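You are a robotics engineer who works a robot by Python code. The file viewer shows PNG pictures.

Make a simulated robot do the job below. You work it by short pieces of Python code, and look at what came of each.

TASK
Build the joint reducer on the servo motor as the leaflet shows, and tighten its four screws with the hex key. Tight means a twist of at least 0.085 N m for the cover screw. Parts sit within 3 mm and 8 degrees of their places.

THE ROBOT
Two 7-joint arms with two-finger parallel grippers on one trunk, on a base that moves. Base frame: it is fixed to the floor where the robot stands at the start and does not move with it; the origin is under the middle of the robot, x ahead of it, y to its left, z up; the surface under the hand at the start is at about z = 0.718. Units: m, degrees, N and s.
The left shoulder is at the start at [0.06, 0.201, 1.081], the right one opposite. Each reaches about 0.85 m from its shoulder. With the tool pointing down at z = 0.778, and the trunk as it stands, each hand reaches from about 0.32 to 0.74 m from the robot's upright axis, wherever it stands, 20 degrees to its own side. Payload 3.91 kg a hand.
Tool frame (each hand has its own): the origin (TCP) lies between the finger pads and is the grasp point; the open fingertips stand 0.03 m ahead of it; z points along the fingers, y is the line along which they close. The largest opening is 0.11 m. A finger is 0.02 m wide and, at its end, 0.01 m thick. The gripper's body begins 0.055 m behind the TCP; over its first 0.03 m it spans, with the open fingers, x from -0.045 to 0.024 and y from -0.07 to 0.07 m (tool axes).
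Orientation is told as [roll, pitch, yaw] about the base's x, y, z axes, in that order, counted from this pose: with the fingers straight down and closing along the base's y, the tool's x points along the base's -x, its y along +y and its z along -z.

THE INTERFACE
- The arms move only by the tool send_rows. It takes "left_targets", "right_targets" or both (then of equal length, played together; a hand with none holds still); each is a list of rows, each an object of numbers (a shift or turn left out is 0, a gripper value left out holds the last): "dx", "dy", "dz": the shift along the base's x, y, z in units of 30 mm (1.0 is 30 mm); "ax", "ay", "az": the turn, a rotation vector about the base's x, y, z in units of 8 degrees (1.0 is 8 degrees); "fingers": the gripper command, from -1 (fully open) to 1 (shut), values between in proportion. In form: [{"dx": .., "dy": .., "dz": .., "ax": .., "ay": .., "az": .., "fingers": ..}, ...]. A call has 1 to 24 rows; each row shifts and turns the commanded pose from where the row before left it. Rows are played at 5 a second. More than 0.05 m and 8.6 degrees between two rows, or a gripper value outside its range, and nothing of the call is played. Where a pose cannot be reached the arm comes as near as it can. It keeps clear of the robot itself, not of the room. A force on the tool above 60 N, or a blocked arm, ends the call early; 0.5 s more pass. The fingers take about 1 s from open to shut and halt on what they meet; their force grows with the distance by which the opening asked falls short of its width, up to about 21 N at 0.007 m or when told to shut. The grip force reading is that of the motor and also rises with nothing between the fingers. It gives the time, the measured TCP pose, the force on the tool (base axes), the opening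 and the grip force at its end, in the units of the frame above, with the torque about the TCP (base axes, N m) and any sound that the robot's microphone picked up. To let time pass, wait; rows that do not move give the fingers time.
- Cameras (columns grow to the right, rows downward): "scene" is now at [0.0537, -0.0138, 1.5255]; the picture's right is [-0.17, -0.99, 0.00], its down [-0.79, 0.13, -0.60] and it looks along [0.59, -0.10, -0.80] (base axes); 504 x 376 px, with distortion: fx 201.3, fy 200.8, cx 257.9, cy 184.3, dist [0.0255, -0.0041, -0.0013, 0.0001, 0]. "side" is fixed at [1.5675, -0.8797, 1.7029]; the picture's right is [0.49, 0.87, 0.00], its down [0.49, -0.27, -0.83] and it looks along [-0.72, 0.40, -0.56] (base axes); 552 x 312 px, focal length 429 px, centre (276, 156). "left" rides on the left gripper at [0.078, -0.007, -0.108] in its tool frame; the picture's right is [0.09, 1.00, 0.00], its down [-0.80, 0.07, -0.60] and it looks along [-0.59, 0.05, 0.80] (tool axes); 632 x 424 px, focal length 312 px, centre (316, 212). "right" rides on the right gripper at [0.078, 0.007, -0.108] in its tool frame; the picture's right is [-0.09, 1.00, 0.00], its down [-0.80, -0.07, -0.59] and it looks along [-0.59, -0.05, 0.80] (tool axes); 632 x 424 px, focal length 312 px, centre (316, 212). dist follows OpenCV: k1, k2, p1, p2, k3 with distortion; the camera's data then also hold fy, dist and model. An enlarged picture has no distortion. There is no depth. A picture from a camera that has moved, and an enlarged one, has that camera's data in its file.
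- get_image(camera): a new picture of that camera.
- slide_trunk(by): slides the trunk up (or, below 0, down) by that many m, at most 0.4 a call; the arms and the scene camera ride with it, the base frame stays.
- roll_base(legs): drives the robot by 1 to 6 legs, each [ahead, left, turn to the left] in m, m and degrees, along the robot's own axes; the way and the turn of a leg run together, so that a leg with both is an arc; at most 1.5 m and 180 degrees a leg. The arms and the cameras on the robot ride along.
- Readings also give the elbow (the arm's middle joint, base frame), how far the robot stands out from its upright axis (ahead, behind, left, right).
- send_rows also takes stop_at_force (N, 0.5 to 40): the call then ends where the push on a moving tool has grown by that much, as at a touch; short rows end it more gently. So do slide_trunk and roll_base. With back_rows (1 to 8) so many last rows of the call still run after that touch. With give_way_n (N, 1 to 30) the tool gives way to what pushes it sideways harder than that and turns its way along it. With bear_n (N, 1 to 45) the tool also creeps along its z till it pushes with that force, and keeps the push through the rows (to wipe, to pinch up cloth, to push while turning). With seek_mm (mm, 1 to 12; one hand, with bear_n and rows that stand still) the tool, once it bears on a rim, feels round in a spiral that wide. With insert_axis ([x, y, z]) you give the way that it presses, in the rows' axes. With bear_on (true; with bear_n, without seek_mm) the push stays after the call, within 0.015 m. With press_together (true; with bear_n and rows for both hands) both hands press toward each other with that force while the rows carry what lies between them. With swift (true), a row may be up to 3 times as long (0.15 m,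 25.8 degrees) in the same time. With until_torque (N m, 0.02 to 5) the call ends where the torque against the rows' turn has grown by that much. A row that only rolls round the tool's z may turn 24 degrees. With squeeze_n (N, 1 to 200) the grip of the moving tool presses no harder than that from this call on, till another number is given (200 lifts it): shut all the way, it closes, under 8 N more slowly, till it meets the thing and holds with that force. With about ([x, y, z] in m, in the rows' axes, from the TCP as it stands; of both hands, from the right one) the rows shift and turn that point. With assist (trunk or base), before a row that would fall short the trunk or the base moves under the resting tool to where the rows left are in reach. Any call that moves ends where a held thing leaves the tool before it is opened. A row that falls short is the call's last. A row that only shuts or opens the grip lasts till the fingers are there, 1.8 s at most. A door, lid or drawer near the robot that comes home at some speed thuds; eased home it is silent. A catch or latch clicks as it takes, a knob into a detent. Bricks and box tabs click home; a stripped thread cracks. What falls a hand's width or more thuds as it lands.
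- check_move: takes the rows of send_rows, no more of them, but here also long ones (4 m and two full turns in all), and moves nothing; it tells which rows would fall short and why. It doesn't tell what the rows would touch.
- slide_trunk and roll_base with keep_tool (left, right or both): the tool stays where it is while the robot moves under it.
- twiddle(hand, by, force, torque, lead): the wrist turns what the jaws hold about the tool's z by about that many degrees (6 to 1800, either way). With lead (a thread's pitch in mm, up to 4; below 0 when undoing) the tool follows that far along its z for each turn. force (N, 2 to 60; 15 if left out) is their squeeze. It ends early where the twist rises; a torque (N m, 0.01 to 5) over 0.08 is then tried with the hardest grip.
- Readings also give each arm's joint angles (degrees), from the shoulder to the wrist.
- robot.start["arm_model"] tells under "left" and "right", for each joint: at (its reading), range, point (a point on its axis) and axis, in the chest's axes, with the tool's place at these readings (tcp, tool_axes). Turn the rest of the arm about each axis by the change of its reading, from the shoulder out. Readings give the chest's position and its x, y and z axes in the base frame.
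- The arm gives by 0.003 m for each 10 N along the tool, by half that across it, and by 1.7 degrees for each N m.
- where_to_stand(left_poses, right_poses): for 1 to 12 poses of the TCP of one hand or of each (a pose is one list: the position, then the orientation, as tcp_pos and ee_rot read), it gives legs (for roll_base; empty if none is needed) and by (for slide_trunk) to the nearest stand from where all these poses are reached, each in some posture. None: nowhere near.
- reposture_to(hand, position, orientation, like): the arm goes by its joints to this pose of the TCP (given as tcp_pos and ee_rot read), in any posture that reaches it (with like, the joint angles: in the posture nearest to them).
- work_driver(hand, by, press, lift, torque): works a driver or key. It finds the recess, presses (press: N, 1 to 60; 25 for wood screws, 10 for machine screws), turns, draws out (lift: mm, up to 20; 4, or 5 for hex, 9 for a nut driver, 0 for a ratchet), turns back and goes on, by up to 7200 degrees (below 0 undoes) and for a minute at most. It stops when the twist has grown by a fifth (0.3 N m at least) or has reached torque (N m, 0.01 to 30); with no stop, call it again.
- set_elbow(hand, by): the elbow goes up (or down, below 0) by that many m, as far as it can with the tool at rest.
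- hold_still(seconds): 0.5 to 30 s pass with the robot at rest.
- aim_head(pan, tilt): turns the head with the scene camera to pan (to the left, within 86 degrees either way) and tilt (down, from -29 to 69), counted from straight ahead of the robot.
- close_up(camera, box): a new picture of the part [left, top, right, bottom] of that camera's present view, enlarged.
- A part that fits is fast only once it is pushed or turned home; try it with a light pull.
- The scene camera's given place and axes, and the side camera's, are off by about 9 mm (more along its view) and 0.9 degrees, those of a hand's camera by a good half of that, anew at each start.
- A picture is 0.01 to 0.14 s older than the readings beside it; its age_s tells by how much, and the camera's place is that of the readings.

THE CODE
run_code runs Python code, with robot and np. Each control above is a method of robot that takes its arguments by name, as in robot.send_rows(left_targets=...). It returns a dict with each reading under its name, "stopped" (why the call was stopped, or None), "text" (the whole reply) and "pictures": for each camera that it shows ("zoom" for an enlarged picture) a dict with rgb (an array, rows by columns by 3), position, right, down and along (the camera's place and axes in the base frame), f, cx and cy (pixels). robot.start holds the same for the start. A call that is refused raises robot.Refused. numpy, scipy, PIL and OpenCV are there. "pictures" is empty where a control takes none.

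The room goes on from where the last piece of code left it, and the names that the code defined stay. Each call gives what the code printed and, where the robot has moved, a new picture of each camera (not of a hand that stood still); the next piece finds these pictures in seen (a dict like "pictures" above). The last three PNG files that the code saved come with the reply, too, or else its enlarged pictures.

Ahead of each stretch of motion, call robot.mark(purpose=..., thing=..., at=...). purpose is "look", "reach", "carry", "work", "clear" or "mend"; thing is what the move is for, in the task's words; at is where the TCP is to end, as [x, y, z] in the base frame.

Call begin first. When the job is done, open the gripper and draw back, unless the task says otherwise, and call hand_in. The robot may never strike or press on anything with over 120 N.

Request:
begin()

```text
The code runs in /workdir/runs/start0.
clock: 0.0
left_tcp_pos: [0.5028, 0.1418, 1.0704]
left_ee_rot: [0.1, 0.1, 0.1]
left_wrist_force: [-0.6, -0.1, -0.3]
left_wrist_torque: [0.04, -0.01, -0.01]
left_opening: 0.1097
left_grasp_force: 0.0
left_joint angles: [-17.3, 30.7, -2.3, 83.4, -19.1, 72.3, 22.0]
left_elbow: [0.2262, 0.2515, 1.3704]
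right_tcp_pos: [0.4027, -0.1908, 1.0585]
right_ee_rot: [0.1, 0.0, 0.0]
right_wrist_force: [-0.7, 0.2, -0.8]
right_wrist_torque: [0.02, -0.01, 0.01]
right_opening: 0.11
right_grasp_force: 0.1
right_joint angles: [-8.0, 13.9, 4.8, 107.1, -22.9, 65.4, 23.5]
right_elbow: [0.1408, -0.3018, 1.3935]
trunk travel left (down, up): [-0.525, 0.065]
robot x, y, heading: [-0.0034, 0.0013, 0.1]
stands out: [0.551, 0.287, 0.321, 0.372]
chest position: [0.0018, -0.0005, 1.0803]
chest axes: [[1.0, 0.0, -0.0018], [0.0, 1.0, 0.0002], [0.0018, -0.0002, 1.0]]
head pan, tilt: [-9.5, 52.8]
at 0 s; pictures: scene, right, left, side
```

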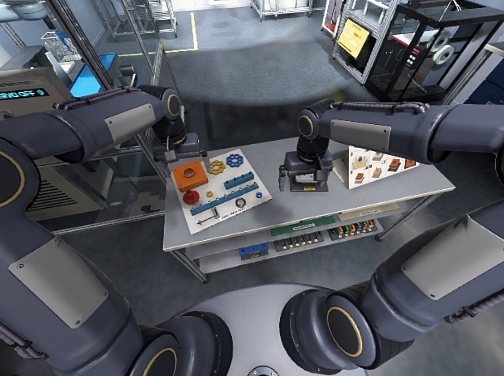

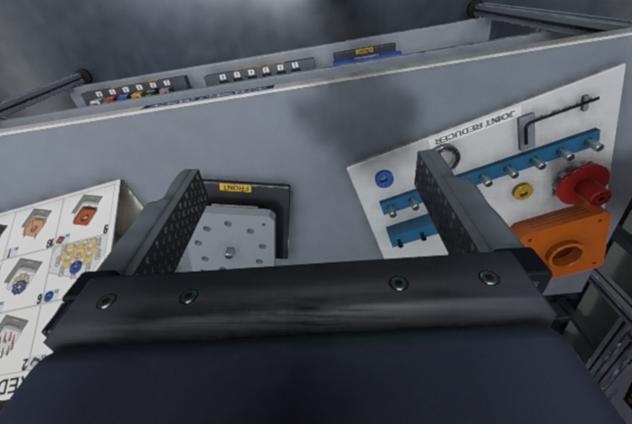

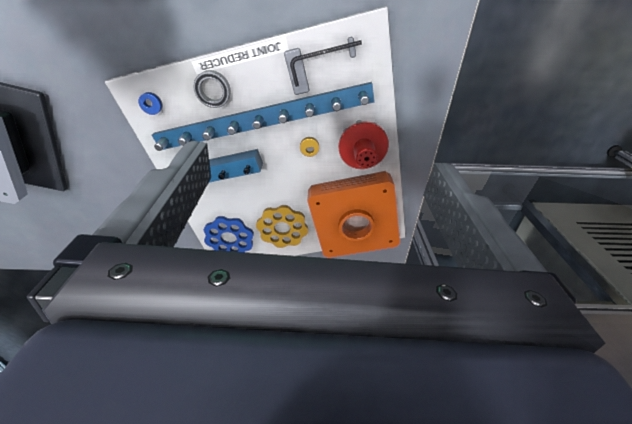

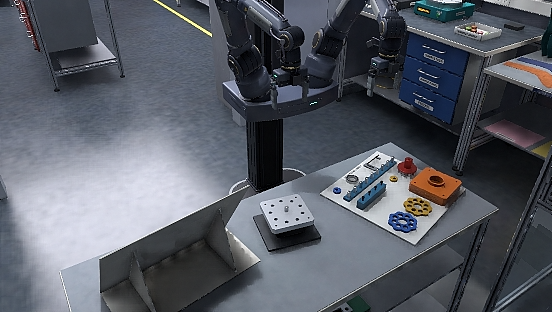

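```python
from PIL import Image
import cv2
print(robot.start.keys())
print(robot.start['arm_model'])
for k,v in robot.start['pictures'].items():
    print(k, {a:b for a,b in v.items() if a!='rgb'})
def save(p,name,scale=1):
    im=Image.fromarray(np.asarray(p['rgb'] if isinstance(p,dict) else p).astype(np.uint8))
    if scale!=1: im=im.resize((int(im.width*scale),int(im.height*scale)),Image.LANCZOS)
    im.save(name)
Z={}
r=robot.close_up(camera='scene',box=[335,125,435,200]); Z['s_leaf']=r['pictures']['zoom']; print(Z['s_leaf']['rgb'].shape, {a:b for a,b in Z['s_leaf'].items() if a!='rgb'})
save(Z['s_leaf'],'a.png')
r=robot.close_up(camera='right',box=[0,160,210,424]); Z['r_leaf']=r['pictures']['zoom']
save(Z['r_leaf'],'b.png')
r=robot.close_up(camera='scene',box=[160,140,280,240]); Z['s_mat']=r['pictures']['zoom']
save(Z['s_mat'],'c.png')
```

```text
dict_keys(['stopped', 'text', 'clock', 'left_tcp_pos', 'left_ee_rot', 'left_wrist_force', 'left_wrist_torque', 'left_opening', 'left_grasp_force', 'left_joint angles', 'left_elbow', 'right_tcp_pos', 'right_ee_rot', 'right_wrist_force', 'right_wrist_torque', 'right_opening', 'right_grasp_force', 'right_joint angles', 'right_elbow', 'trunk travel left (down, up)', 'robot x, y, heading', 'stands out', 'chest position', 'chest axes', 'head pan, tilt', 'pictures', 'arm_model'])
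{'left': {'at': [-17.25, 30.66, -2.35, 83.44, -19.08, 72.26, 22.04], 'range': [[-129.0, 129.0], [-84.0, 118.0], [-147.0, 147.0], [2.0, 152.0], [-164.0, 164.0], [-115.0, 115.0], [-172.0, 172.0]], 'point': [[0.0583, 0.1464, -0.1509], [0.058, 0.2016, 0.0003], [0.1073, 0.2171, 0.0876], [0.2221, 0.2533, 0.2912], [0.3103, 0.2177, 0.2611], [0.4978, 0.1418, 0.197], [0.498, 0.1418, 0.127]], 'axis': [[-0.0017, 0.3431, 0.9393], [0.2971, 0.8971, -0.3271], [-0.4854, -0.1531, -0.8608], [0.2632, 0.9133, -0.3108], [-0.8837, 0.3575, 0.3022], [0.3753, 0.9269, 0.0008], [-0.0027, 0.0002, 1.0]], 'slides': [False, False, False, False, False, False, False], 'tcp': [0.4984, 0.1418, -0.008], 'tool_axes': [[-1.0, -0.0001, -0.0027], [-0.0001, 1.0, -0.0002], [0.0027, -0.0002, -1.0]]}, 'right': {'at': [-7.97, 13.9, 4.84, 107.1, -22.88, 65.44, 23.49], 'range': [[-129.0, 129.0], [-84.0, 118.0], [-147.0, 147.0], [2.0, 152.0], [-164.0, 164.0], [-115.0, 115.0], [-172.0, 172.0]], 'point': [[0.0583, -0.1461, -0.1508], [0.058, -0.2012, 0.0004], [0.082, -0.2318, 0.094], [0.1379, -0.3031, 0.3126], [0.2213, -0.2669, 0.2713], [0.3985, -0.19, 0.1836], [0.3986, -0.19, 0.1136]], 'axis': [[0.0017, 0.3427, -0.9394], [-0.1393, 0.9304, 0.3392], [0.2362, -0.3014, 0.9238], [-0.22, 0.9094, 0.353], [0.8352, 0.3626, -0.4135], [-0.3987, 0.9171, -0.001], [0.0025, 0.0, -1.0]], 'slides': [False, False, False, False, False, False, False], 'tcp': [0.399, -0.19, -0.0214], 'tool_axes': [[-1.0, -0.0001, -0.0025], [-0.0001, 1.0, 0.0], [0.0025, 0.0, -1.0]]}}
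scene {'position': array([ 0.0537, -0.0138,  1.5255]), 'right': array([-1.657e-01, -9.862e-01,  1.000e-04]), 'down': array([-0.7867,  0.1321, -0.6031]), 'along': array([ 0.5947, -0.1   , -0.7977]), 'f': 201.3, 'cx': 257.9, 'cy': 184.3, 'fy': 200.8, 'dist': array([ 0.0255, -0.0041, -0.0013,  0.0001,  0.    ]), 'model': 'radial', 'age_s': 0.1}
right {'position': array([ 0.3265, -0.1843,  1.1663]), 'right': array([ 8.810e-02,  9.961e-01, -3.000e-04]), 'down': array([ 0.8018, -0.0708,  0.5934]), 'along': array([ 0.5911, -0.0525, -0.8049]), 'f': 311.9, 'cx': 316.0, 'cy': 212.0, 'age_s': 0.12}
left {'position': array([0.4255, 0.1346, 1.1798]), 'right': array([-8.850e-02,  9.961e-01,  7.000e-04]), 'down': array([0.8021, 0.0708, 0.5929]), 'along': array([ 0.5906,  0.0531, -0.8053]), 'f': 311.9, 'cx': 316.0, 'cy': 212.0, 'age_s': 0.125}
side {'position': array([ 1.5675, -0.8797,  1.7029]), 'right': array([0.4856, 0.8742, 0.    ]), 'down': array([ 0.4909, -0.2727, -0.8274]), 'along': array([-0.7233,  0.4018, -0.5615]), 'f': 428.6, 'cx': 276.0, 'cy': 156.0, 'age_s': 0.12}
(376, 504, 3) {'position': array([ 0.0537, -0.0138,  1.5255]), 'right': array([-1.657e-01, -9.862e-01,  1.000e-04]), 'down': array([-0.7867,  0.1321, -0.6031]), 'along': array([ 0.5947, -0.1   , -0.7977]), 'f': 1014.0, 'cx': -379.5, 'cy': 297.0, 'age_s': 0.1}
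at 0 s; pictures: a.png, b.png, c.png
```

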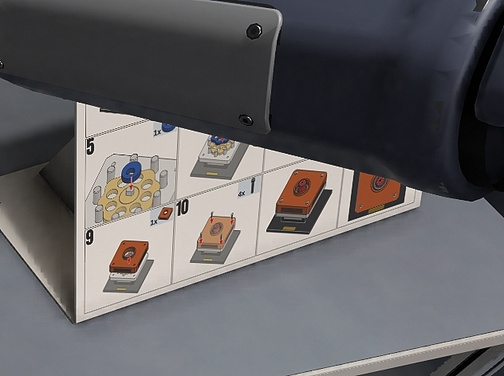

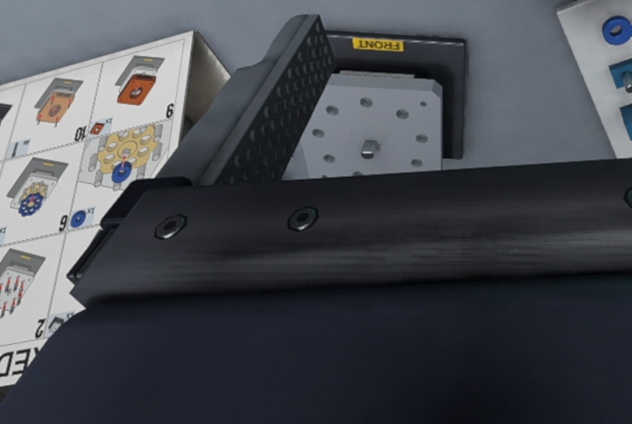

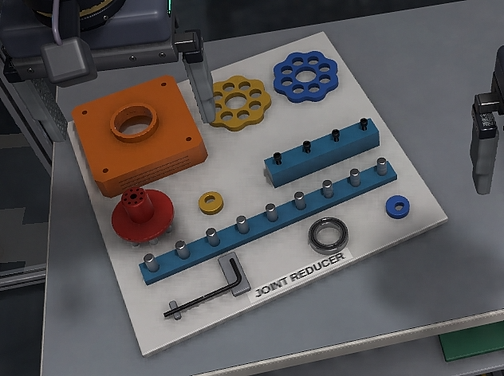

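```python
def zoom(cam,box,name=None,scale=1):
    r=robot.close_up(camera=cam,box=box); p=r['pictures']['zoom']
    if name: save(p,name,scale)
    return p
Z['l1']=zoom('left',[95,40,275,160],'a.png',1.5)
Z['l2']=zoom('left',[250,0,430,120],'b.png',1.5)
Z['l3']=zoom('left',[195,115,415,265],'c.png',1.5)
```

```text
at 0 s; pictures: a.png, b.png, c.png
```

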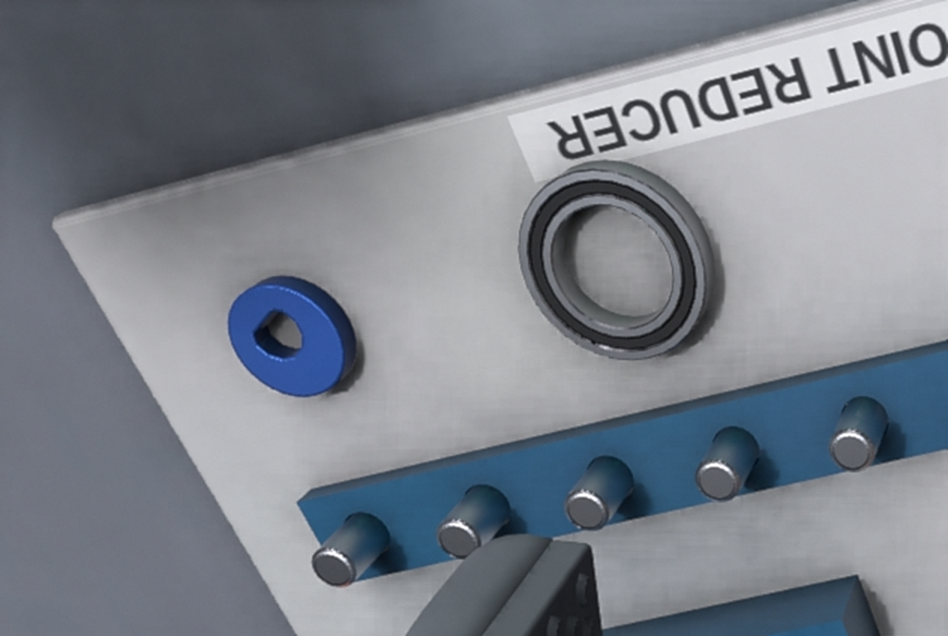

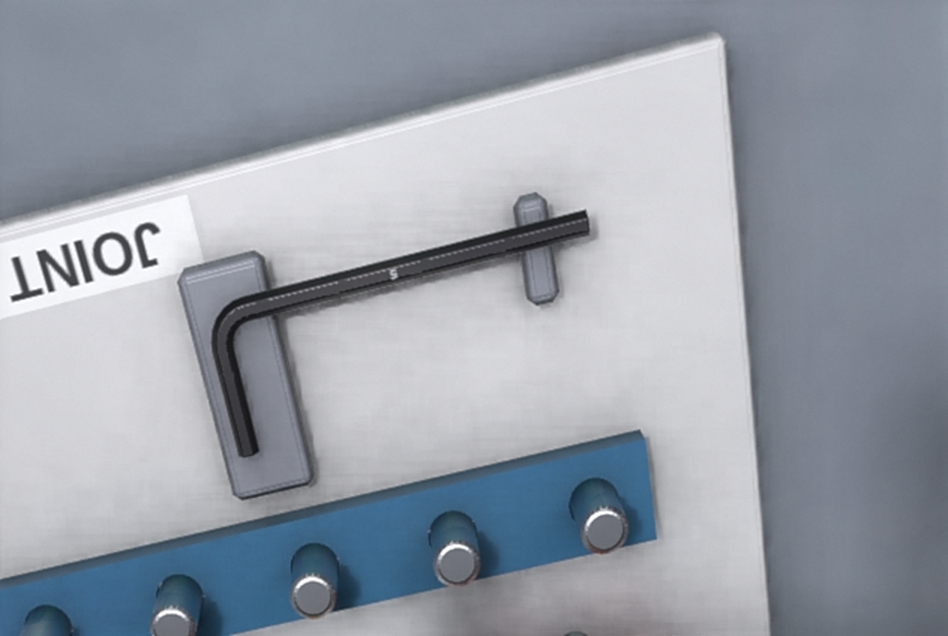

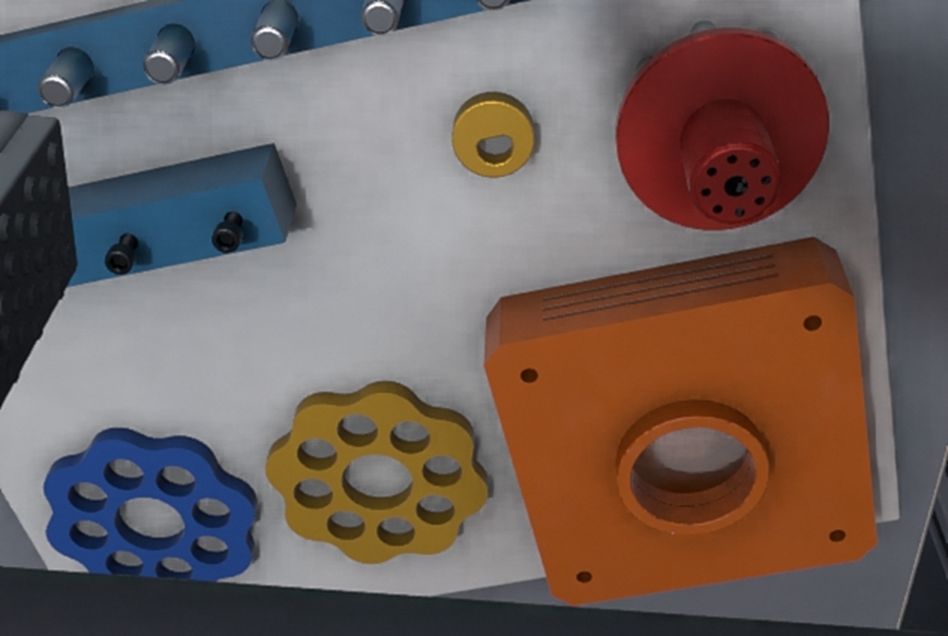

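```python
Z['sd1']=zoom('side',[315,145,475,250],'a.png',1.8)
Z['sd2']=zoom('side',[240,185,340,255],'b.png',1.8)
p=zoom('right',[0,170,150,400]); Z['r_leaf2']=p
save(np.rot90(p['rgb'],2),'c.png',1.8)
```

```text
at 0 s; pictures: a.png, b.png, c.png
```

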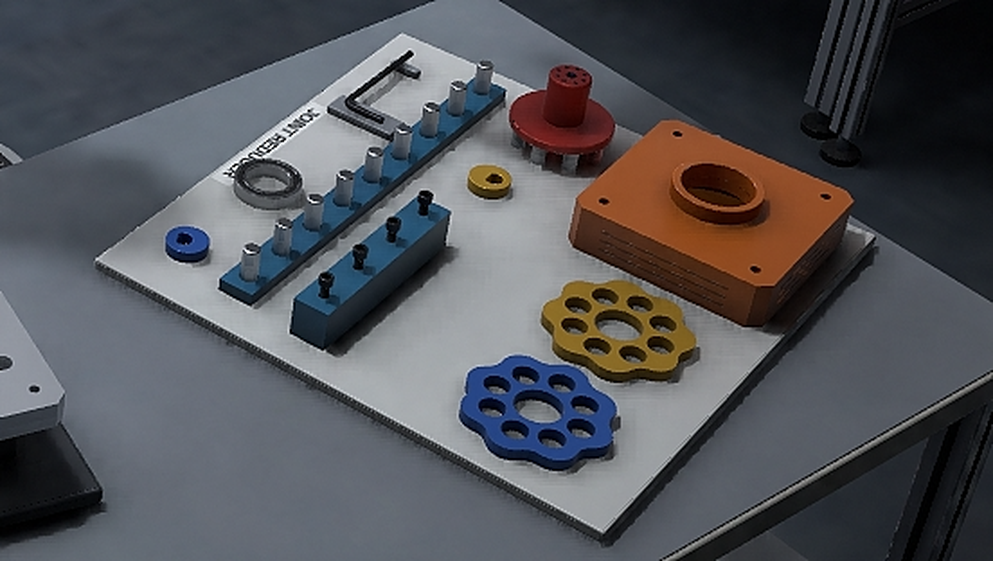

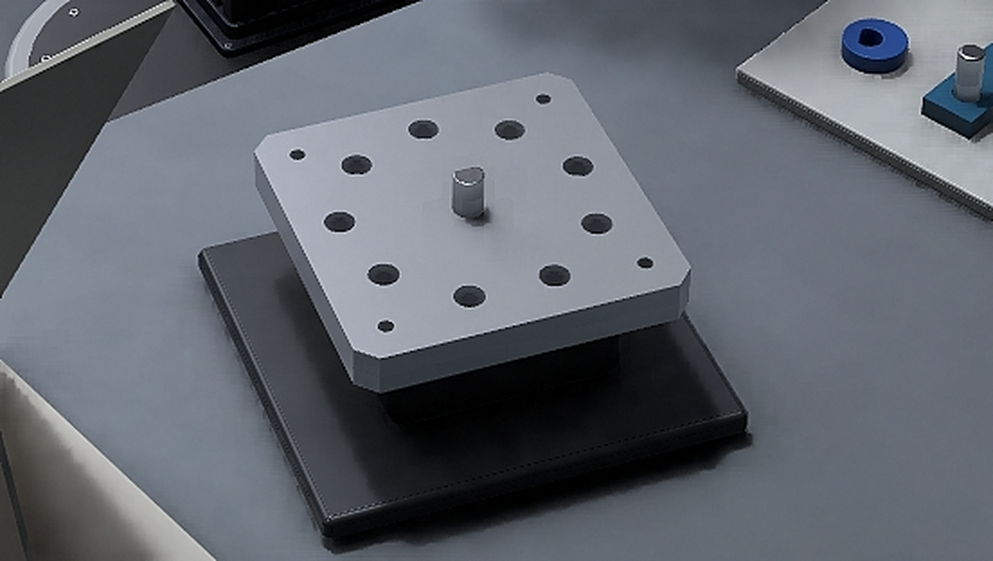

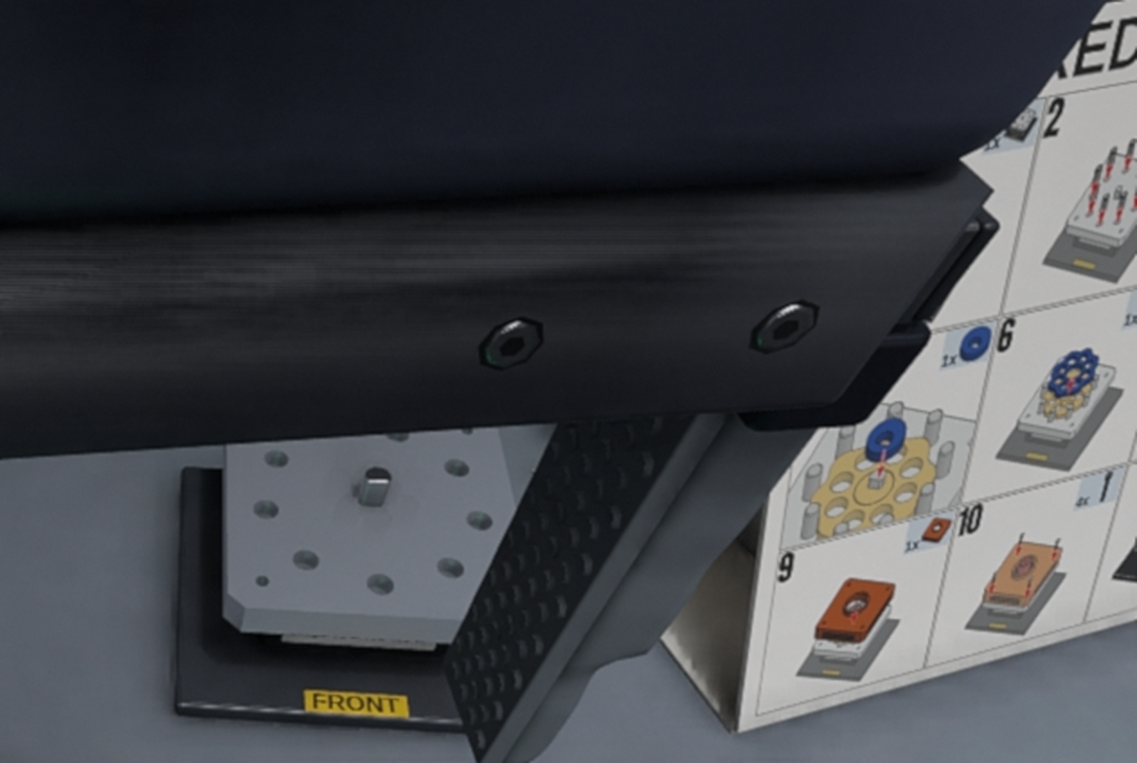

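```python
from scipy.spatial.transform import Rotation as Rot
from scipy.optimize import least_squares
np.set_printoptions(precision=4,suppress=True,linewidth=160)
def ray(p,u,v,s=1):
    u=(u+0.5)/s-0.5 if s!=1 else u; v=(v+0.5)/s-0.5 if s!=1 else v
    if 'dist' in p and p.get('dist') is not None:
        K=np.array([[p['f'],0,p['cx']],[0,p.get('fy',p['f']),p['cy']],[0,0,1]])
        x,y=cv2.undistortPoints(np.array([[[u,v]]],float),K,np.array(p['dist']))[0,0]
    else:
        x,y=(u-p['cx'])/p['f'],(v-p['cy'])/p['f']
    d=x*np.array(p['right'])+y*np.array(p['down'])+np.array(p['along'])
    return np.array(p['position']),d/np.linalg.norm(d)
def onz(p,u,v,z,s=1):
    o,d=ray(p,u,v,s); return o+d*(z-o[2])/d[2]
def tri(*rays):
    A=np.zeros((3,3));b=np.zeros(3)
    for o,d in rays:
        M=np.eye(3)-np.outer(d,d);A+=M;b+=M@o
    X=np.linalg.solve(A,b)
    return X,[float(np.linalg.norm((np.eye(3)-np.outer(d,d))@(X-o))) for o,d in rays]
def proj(p,X):
    X=np.asarray(X,float)-np.array(p['position'])
    z=X@np.array(p['along'])
    return np.stack([p['cx']+p['f']*(X@np.array(p['right']))/z,p['cy']+p['f']*(X@np.array(p['down']))/z],-1)
print('leaf BL',onz(Z['s_leaf'],76,322,0.718),'BR',onz(Z['s_leaf'],421,207,0.718))
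S=robot.start['pictures']
print('leaf top corners side', onz(S['side'],258,263,0.718))
print('shaft top',tri(ray(Z['sd2'],468,176,1.8),ray(Z['r_leaf'],370,146)))
print('blue cam',tri(ray(Z['sd1'],186,238,1.8),ray(Z['l1'],288,340,1.5),ray(Z['s_mat'],398,205)))
print('yellow cam',tri(ray(Z['sd1'],489,177,1.8),ray(Z['l3'],493,138,1.5),ray(Z['s_mat'],211,200)))
print('pin1 top',tri(ray(Z['sd1'],252,246,1.8),ray(Z['l1'],334,566,1.5),ray(Z['s_mat'],382,161)))
print('pin9 top',tri(ray(Z['sd1'],484,64,1.8),ray(Z['l2'],605,530,1.5),ray(Z['s_mat'],150,259)))
print('red top',tri(ray(Z['sd1'],570,75,1.8),ray(Z['l3'],736,186,1.5),ray(Z['s_mat'],133,195)))
print('cover top',tri(ray(Z['sd1'],718,183,1.8),ray(Z['l3'],694,475,1.5),ray(Z['s_mat'],135,121)))
print('ydisc',tri(ray(Z['sd1'],619,325,1.8),ray(Z['l3'],377,480,1.5),ray(Z['s_mat'],237,102)))
print('bdisc',tri(ray(Z['sd1'],537,407,1.8),ray(Z['l3'],150,525,1.5),ray(Z['s_mat'],306,75)))
print('mat corner',tri(ray(Z['sd1'],96,260,1.8),ray(Z['l1'],53,222,1.5),ray(Z['s_mat'],447,217)))
for k in Z: print(k,Z[k]['f'],Z[k]['cx'],Z[k]['cy'],Z[k]['rgb'].shape)
```

```text
leaf BL [ 0.5515 -0.5502  0.718 ] BR [ 0.6329 -0.9799  0.718 ]
leaf top corners side [ 0.771  -0.4988  0.718 ]
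shaft top (array([ 0.6672, -0.3485,  0.7964]), [0.006067672536933701, 0.006067672536933772])
blue cam (array([ 0.595 , -0.0982,  0.7185]), [0.011929866853664272, 0.0052390101589089005, 0.012323890016146904])
yellow cam (array([0.6434, 0.138 , 0.7153]), [0.00657692408470427, 0.006665093075778769, 0.010678608655508475])
pin1 top (array([ 0.6498, -0.0865,  0.7446]), [0.011961961327676391, 0.00484222356822646, 0.01215429120857956])
pin9 top (array([0.5548, 0.2087, 0.7368]), [0.006032150247689275, 0.006640110810170706, 0.01100690295087983])
red top (array([0.6283, 0.221 , 0.7677]), [0.0035787768739631094, 0.006665460197447855, 0.008971190635871113])
cover top (array([0.7633, 0.2291, 0.7558]), [0.004686802714587521, 0.007443393254717087, 0.011294119429767829])
ydisc (array([0.8104, 0.0981, 0.7181]), [0.007536010721995792, 0.005916172389831111, 0.011843054350536692])
bdisc (array([ 0.8447, -0.005 ,  0.7204]), [0.007663524184739102, 0.00536740688440114, 0.011350758745769485])
mat corner (array([ 0.5725, -0.1584,  0.7087]), [0.013491521834557665, 0.005702529440457921, 0.012307378417583418])
s_leaf 1014.0 -379.5 297.0 (376, 504, 3)
r_leaf 500.9 507.5 83.5 (424, 632, 3)
s_mat 757.3 393.5 166.6 (376, 504, 3)
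l1 1095.0 776.0 605.2 (424, 632, 3)
l2 1095.0 231.7 744.4 (424, 632, 3)
l3 881.6 347.1 274.2 (424, 632, 3)
sd1 1273.6 -77.6 32.7 (312, 552, 3)
sd2 1910.4 213.6 -129.3 (312, 552, 3)
r_leaf2 574.9 582.5 77.4 (424, 632, 3)
at 0 s; pictures: none, as the robot has not moved
```

```python
a=onz(S['scene'],163,250,0.718); b=onz(S['scene'],455,186,0.718); print(a,b,np.degrees(np.arctan2(*(a-b)[[1,0]]))-90)
print(onz(S['scene'],205,282,0),onz(S['scene'],380,240,0))
print('base front',onz(S['scene'],270,284,0.3),onz(S['scene'],270,284,0.2))
print(onz(S['side'],500,210,0.718),onz(S['side'],386,137,0.718),onz(S['side'],61,271,0.718))
print(onz(S['left'],479,0,0.718),onz(S['left'],408,262,0.718))
print(onz(S['right'],0,133,0.718),onz(S['right'],630,34,0.718))
save(S['scene'],'a.png',2.5); save(S['side'],'b.png',2.5)
```

```text
[0.3919 0.315  0.718 ] [ 0.4842 -1.0644  0.718 ] 3.8255453662234515
[0.4138 0.2964 0.    ] [ 0.4948 -1.0523  0.    ]
base front [ 0.2727 -0.1185  0.3   ] [ 0.2905 -0.1271  0.2   ]
[0.9644 0.3398 0.718 ] [0.4032 0.3181 0.718 ] [ 0.5176 -1.0178  0.718 ]
[0.4252 0.3355 0.718 ] [0.8763 0.3676 0.718 ]
[ 0.4668 -0.6743  0.718 ] [0.4136 0.204  0.718 ]
at 0 s; pictures: a.png, b.png
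```

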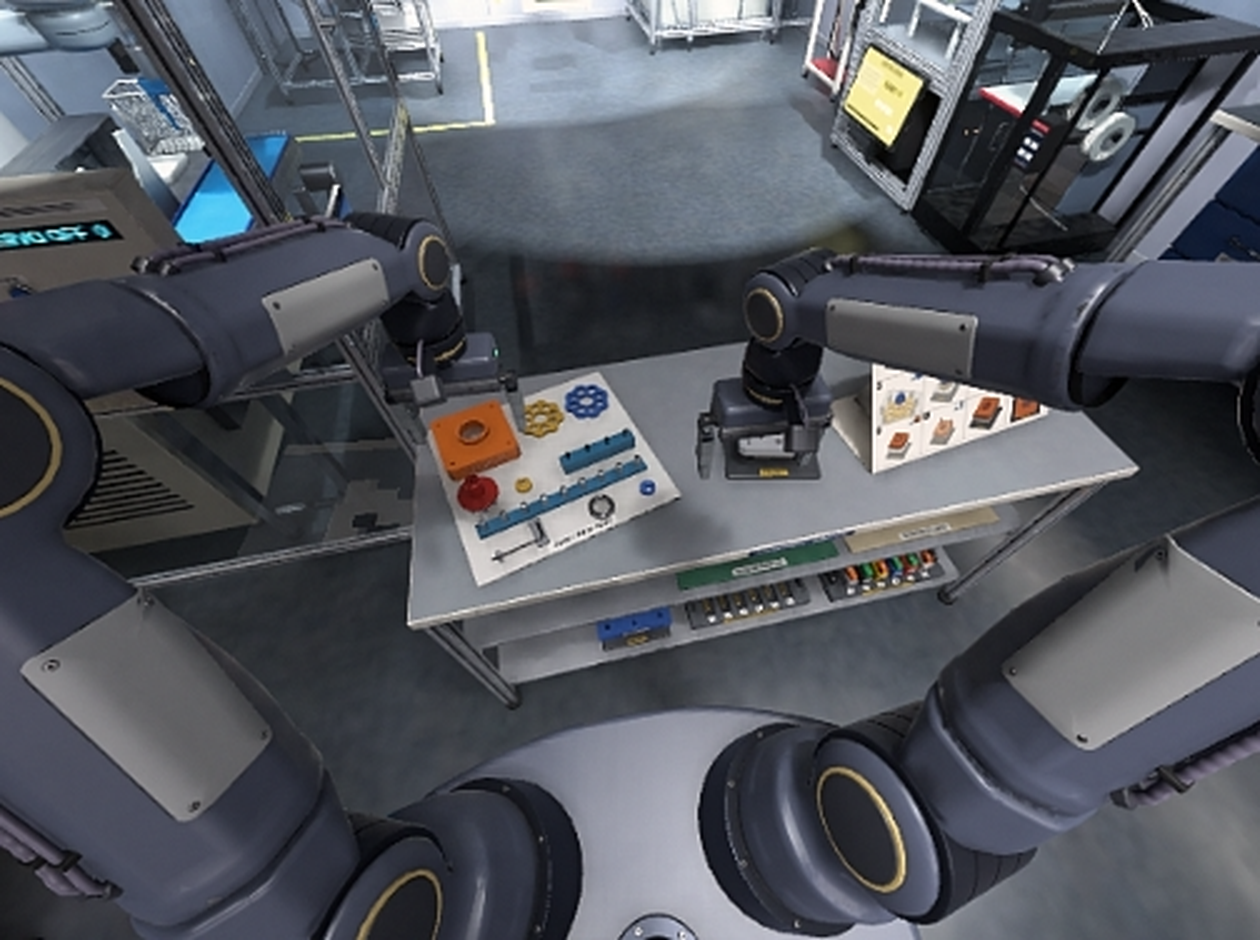

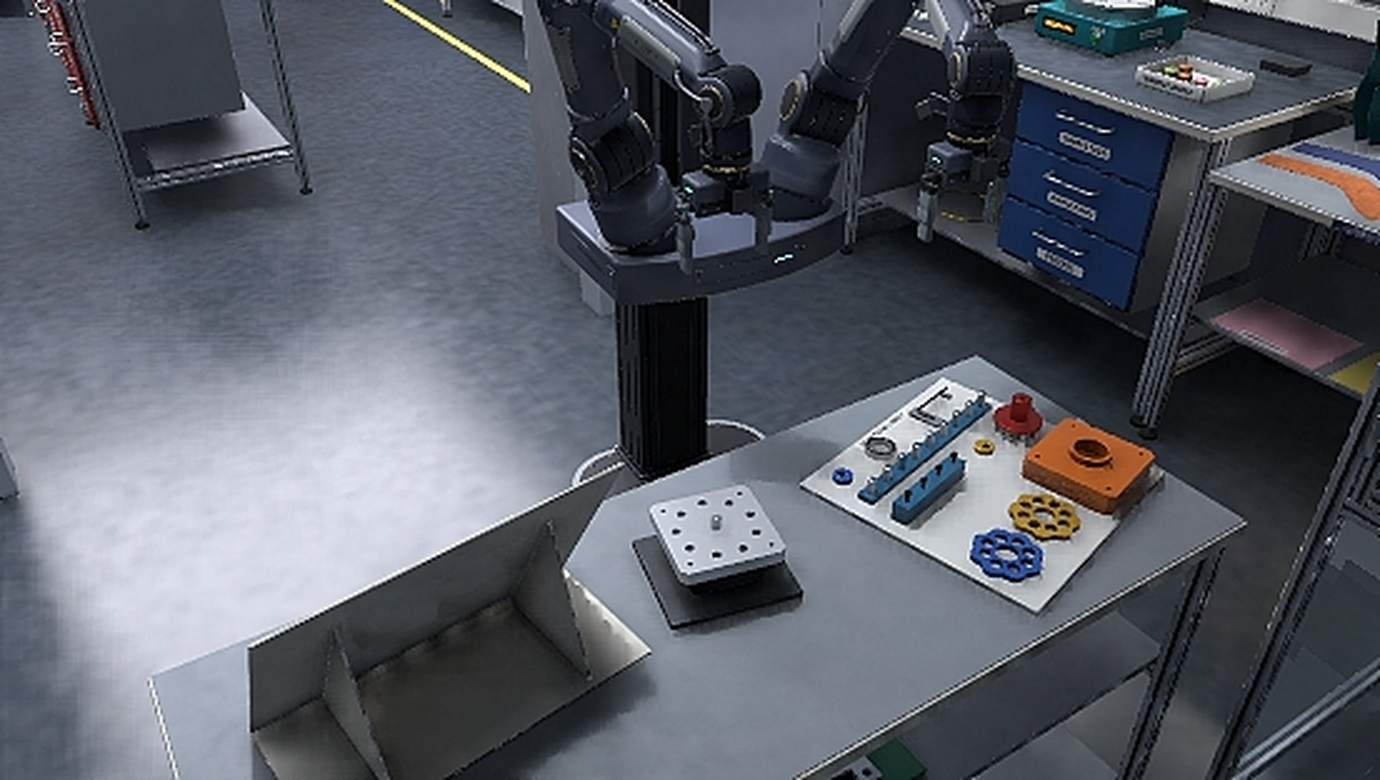

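```python
Z['sd3']=zoom('side',[200,130,340,210],'a.png',1.8)
Z['s_base']=zoom('scene',[150,215,400,376],'b.png',1.8)
print(robot.where_to_stand(left_poses=[[0.667,-0.35,0.83,0,0,-30],[0.845,-0.005,0.75,0,0,0],[0.76,0.23,0.77,0,0,17],[0.52,0.17,0.75,0,0,17]],right_poses=[[0.55,-0.45,0.9,0,0,30]])['text'])
print(robot.where_to_stand(left_poses=[[0.667,-0.35,0.83,0,0,-30],[0.845,-0.005,0.75,0,0,0],[0.76,0.23,0.77,0,0,17],[0.52,0.17,0.75,0,0,17]])['text'])
```

```text
legs: [[0.15, -0.15, 0.0], [0.0, 0.0, -30.0]]
by: 0.0
legs: [[0.15, 0.0, 0.0], [0.0, 0.0, -60.0]]
by: 0.0
at 0 s; pictures: scene, side, a.png, b.png
```

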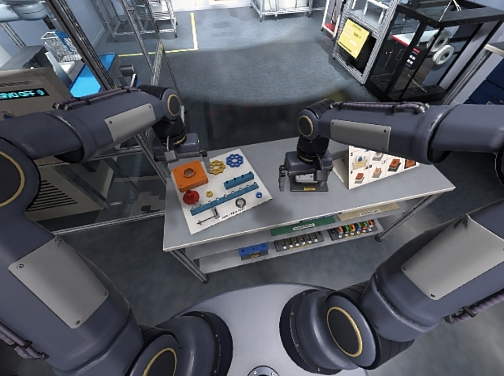

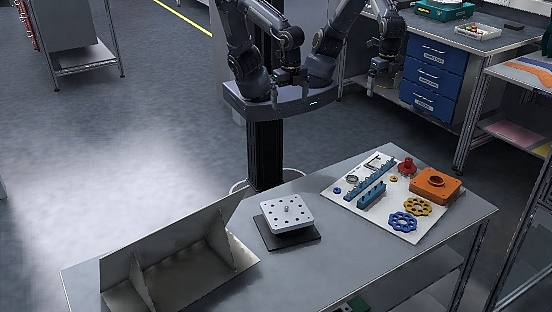

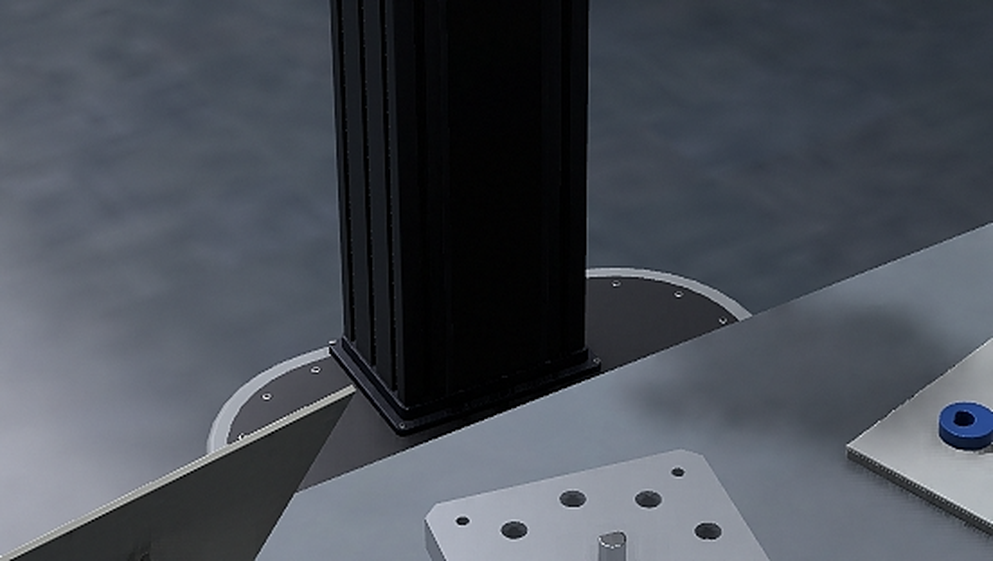

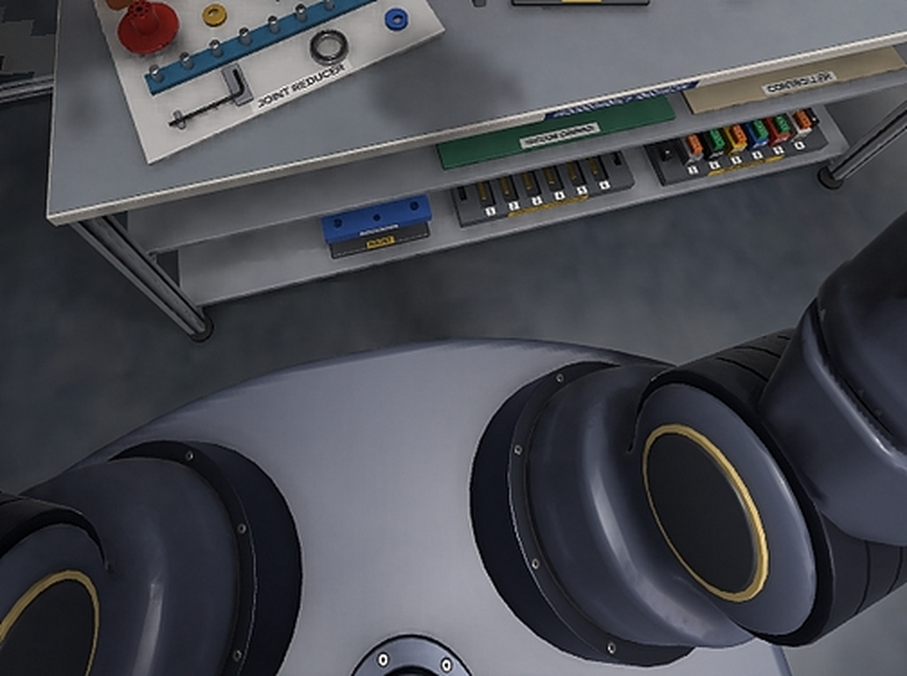

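```python
for z in (0.15,0.2,0.25,0.3):
    print(z,[onz(Z['sd3'],u,v,z,1.8)[:2].round(3).tolist() for u,v in [(208,448),(240,385),(328,346),(588,268),(680,277),(750,316),(403,434),(330,352),(600,370)]])
for z in (0.1,0.15,0.2): print('shelf',z,onz(Z['s_base'],200,305,z,1.8),onz(Z['s_base'],830,160,z,1.8))
print('foot',onz(Z['s_base'],200,328,0.01,1.8),onz(Z['s_base'],832,177,0.01,1.8))
AM=robot.start['arm_model']
def fk(hand,q):
    m=AM[hand]; Rm=np.eye(3); t=np.zeros(3); pts=[]
    for i in range(7):
        a=np.array(m['axis'][i]);a=a/np.linalg.norm(a);p=np.array(m['point'][i])
        pts.append(Rm@p+t)
        Ri=Rot.from_rotvec(a*np.radians(q[i]-m['at'][i])).as_matrix()
        t=t+Rm@(p-Ri@p); Rm=Rm@Ri
    return Rm@np.array(m['tcp'])+t, Rm@np.array(m['tool_axes']).T, pts
R0=np.diag([-1.,1,-1])
def Rtool(rpy): return Rot.from_euler('xyz',rpy,degrees=True).as_matrix()@R0
def rpy_of(Rm): return Rot.from_matrix(Rm@R0.T).as_euler('xyz',degrees=True)
def ik(hand,pos,rpy,base,q0=None,cz=1.08):
    Rb=Rot.from_euler('z',base[2],degrees=True).as_matrix()
    p=Rb.T@(np.array(pos)-np.array([base[0],base[1],cz])); Rt=Rb.T@Rtool(rpy)
    m=AM[hand]; q0=np.array(m['at'] if q0 is None else q0); rg=np.array(m['range'])
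    def f(q):
        pp,RR,_=fk(hand,q)
        return np.r_[(pp-p)*1000,Rot.from_matrix(RR@Rt.T).as_rotvec()*200,(q-q0)*0.003]
    s=least_squares(f,np.clip(q0,rg[:,0]+1,rg[:,1]-1),bounds=(rg[:,0],rg[:,1]))
    return s.x.round(0),round(float(np.linalg.norm(f(s.x)[:6])),1)
for base in [(0.10,-0.2,-30),(0.10,-0.15,-35),(0.13,-0.2,-15)]:
    print(base)
    for n,p in [('motor',(0.667,-0.35,0.83)),('motorfar',(0.73,-0.41,0.9)),('bdisc',(0.845,-0.005,0.75)),('ydisc',(0.81,0.1,0.75)),('cover',(0.76,0.23,0.77)),('key',(0.5,0.17,0.75))]:
        print(n,ik('left',p,(0,0,0),base))
    print('R',ik('right',(0.6,-0.42,0.88),(0,0,40),base))
```

```text
0.15 [[-0.228, -0.191], [-0.291, -0.133], [-0.304, -0.046], [-0.295, 0.204], [-0.244, 0.268], [-0.166, 0.291], [-0.167, -0.044], [-0.296, -0.048], [-0.163, 0.14]]
0.2 [[-0.17, -0.213], [-0.231, -0.158], [-0.244, -0.073], [-0.235, 0.169], [-0.186, 0.231], [-0.11, 0.253], [-0.111, -0.071], [-0.236, -0.075], [-0.107, 0.107]]
0.25 [[-0.112, -0.235], [-0.172, -0.182], [-0.184, -0.099], [-0.175, 0.134], [-0.128, 0.194], [-0.054, 0.216], [-0.055, -0.098], [-0.176, -0.101], [-0.051, 0.074]]
0.3 [[-0.055, -0.257], [-0.112, -0.206], [-0.123, -0.126], [-0.115, 0.099], [-0.069, 0.157], [0.002, 0.178], [0.0, -0.124], [-0.116, -0.128], [0.004, 0.041]]
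shelf 0.1 [0.4443 0.2758 0.1   ] [ 0.5131 -0.9982  0.1   ]
shelf 0.15 [0.4306 0.2656 0.15  ] [ 0.497  -0.9637  0.15  ]
shelf 0.2 [0.4169 0.2555 0.2   ] [ 0.4809 -0.9291  0.2   ]
foot [0.4274 0.2945 0.01  ] [ 0.5057 -1.0446  0.01  ]
(0.1, -0.2, -30)
motor (array([-10.,  61., -11.,  76., -14.,  46.,  45.]), 0.0)
motorfar (array([-10.,  68.,  -7.,  47., -15.,  69.,  43.]), 0.0)
bdisc (array([ 35.,  71.,  -4.,  41., -15.,  57.,   1.]), 0.0)
ydisc (array([ 45.,  65.,  -3.,  48., -13.,  53., -10.]), 0.0)
cover (array([ 59.,  60.,  -2.,  49., -11.,  55., -25.]), 0.0)
key (array([ 73.,  38.,  -1., 113., -31.,  11., -14.]), 0.0)
R (array([-20.,  69.,  14.,  64., -36.,  62., -23.]), 0.0)
(0.1, -0.15, -35)
motor (array([ -9.,  62., -12.,  72., -13.,  48.,  47.]), 0.0)
motorfar (array([ -8.,  70.,  -7.,  40., -14.,  72.,  45.]), 0.0)
bdisc (array([ 36.,  67.,  -5.,  47., -14.,  54.,   4.]), 0.0)
ydisc (array([ 46.,  61.,  -5.,  56., -12.,  48.,  -6.]), 0.0)
cover (array([ 61.,  55.,  -3.,  59., -10.,  49., -22.]), 0.0)
key (array([ 71.,  37.,  -5., 120., -36.,   5.,  -4.]), 0.0)
R (array([-20.,  73.,  14.,  57., -35.,  66., -31.]), 0.0)
(0.13, -0.2, -15)
motor (array([-23.,  70.,  -7.,  67., -16.,  51.,  47.]), 0.0)
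motorfar (array([-24.,  81.,  -3.,  30., -16.,  77.,  43.]), 0.0)
bdisc (array([ 18.,  79.,  -3.,  35., -18.,  61.,   4.]), 0.0)
ydisc (array([ 28.,  71.,  -3.,  46., -18.,  55.,  -4.]), 0.0)
cover (array([ 41.,  63.,  -2.,  50., -16.,  54., -18.]), 0.0)
key (array([ 45.,  42., -11., 116., -36.,   9.,  -3.]), 0.0)
R (array([ -5.,  53.,  12.,  88., -38.,  51., -15.]), 0.0)
at 0 s; pictures: none, as the robot has not moved
```

```python
import time,pickle
SZ={'left':(632,424),'right':(632,424),'scene':(504,376),'side':(552,312)}
ST={'r':robot.start}
def mosaic(cam,box,k=4):
    W,H=SZ[cam]; l,t,r_,b=box
    tw,th=W/k,H/k
    nx=max(1,int(np.ceil((r_-l-4)/(tw-4))));ny=max(1,int(np.ceil((b-t-4)/(th-4))))
    xs=np.linspace(l,max(l,r_-tw),nx); ys=np.linspace(t,max(t,b-th),ny)
    tiles=[]
    for y in ys:
        for x in xs:
            x=min(x,W-tw);y=min(y,H-th)
            tiles.append(robot.close_up(camera=cam,box=[float(x),float(y),float(x+tw),float(y+th)])['pictures']['zoom'])
    p0=tiles[0]; f=p0['f']
    cx=max(p['cx']*f/p['f'] for p in tiles); cy=max(p['cy']*f/p['f'] for p in tiles)
    Wm=int(max(cx+(W-p['cx'])*f/p['f'] for p in tiles)); Hm=int(max(cy+(H-p['cy'])*f/p['f'] for p in tiles))
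    out=np.zeros((Hm,Wm,3),np.float32); wt=np.zeros((Hm,Wm),np.float32)
    yy,xx=np.mgrid[0:H,0:W]; w0=np.minimum(np.minimum(xx+1,W-xx),np.minimum(yy+1,H-yy)).astype(np.float32).clip(0,10)
    for p in tiles:
        s=f/p['f']; M=np.array([[s,0,cx-p['cx']*s],[0,s,cy-p['cy']*s]])
        w=cv2.warpAffine(w0,M,(Wm,Hm)); out+=cv2.warpAffine(p['rgb'].astype(np.float32),M,(Wm,Hm),borderMode=cv2.BORDER_REPLICATE)*w[...,None]; wt+=w
    q=dict(p0); q.update(rgb=(out/np.maximum(wt,1e-6)[...,None]).clip(0,255).astype(np.uint8),cx=cx,cy=cy,f=f,cam=cam)
    if cam in('left','right'):
        q['tcp']=np.array(ST['r'][cam+'_tcp_pos']); q['rot']=np.array(ST['r'][cam+'_ee_rot'])
    return q
t0=time.time()
M={}
M['L0']=mosaic('left',[0,0,480,270],4)
M['R0']=mosaic('right',[150,40,632,290],4)
M['SD0']=mosaic('side',[240,140,480,260],6)
print(time.time()-t0,[ (k,v['rgb'].shape) for k,v in M.items()])
save(M['L0'],'a.png'); save(M['R0'],'b.png'); save(M['SD0'],'c.png')
```

```text
27.322237730026245 [('L0', (1080, 1920, 3)), ('R0', (1000, 1928, 3)), ('SD0', (720, 1440, 3))]
at 0 s; pictures: a.png, b.png, c.png
```

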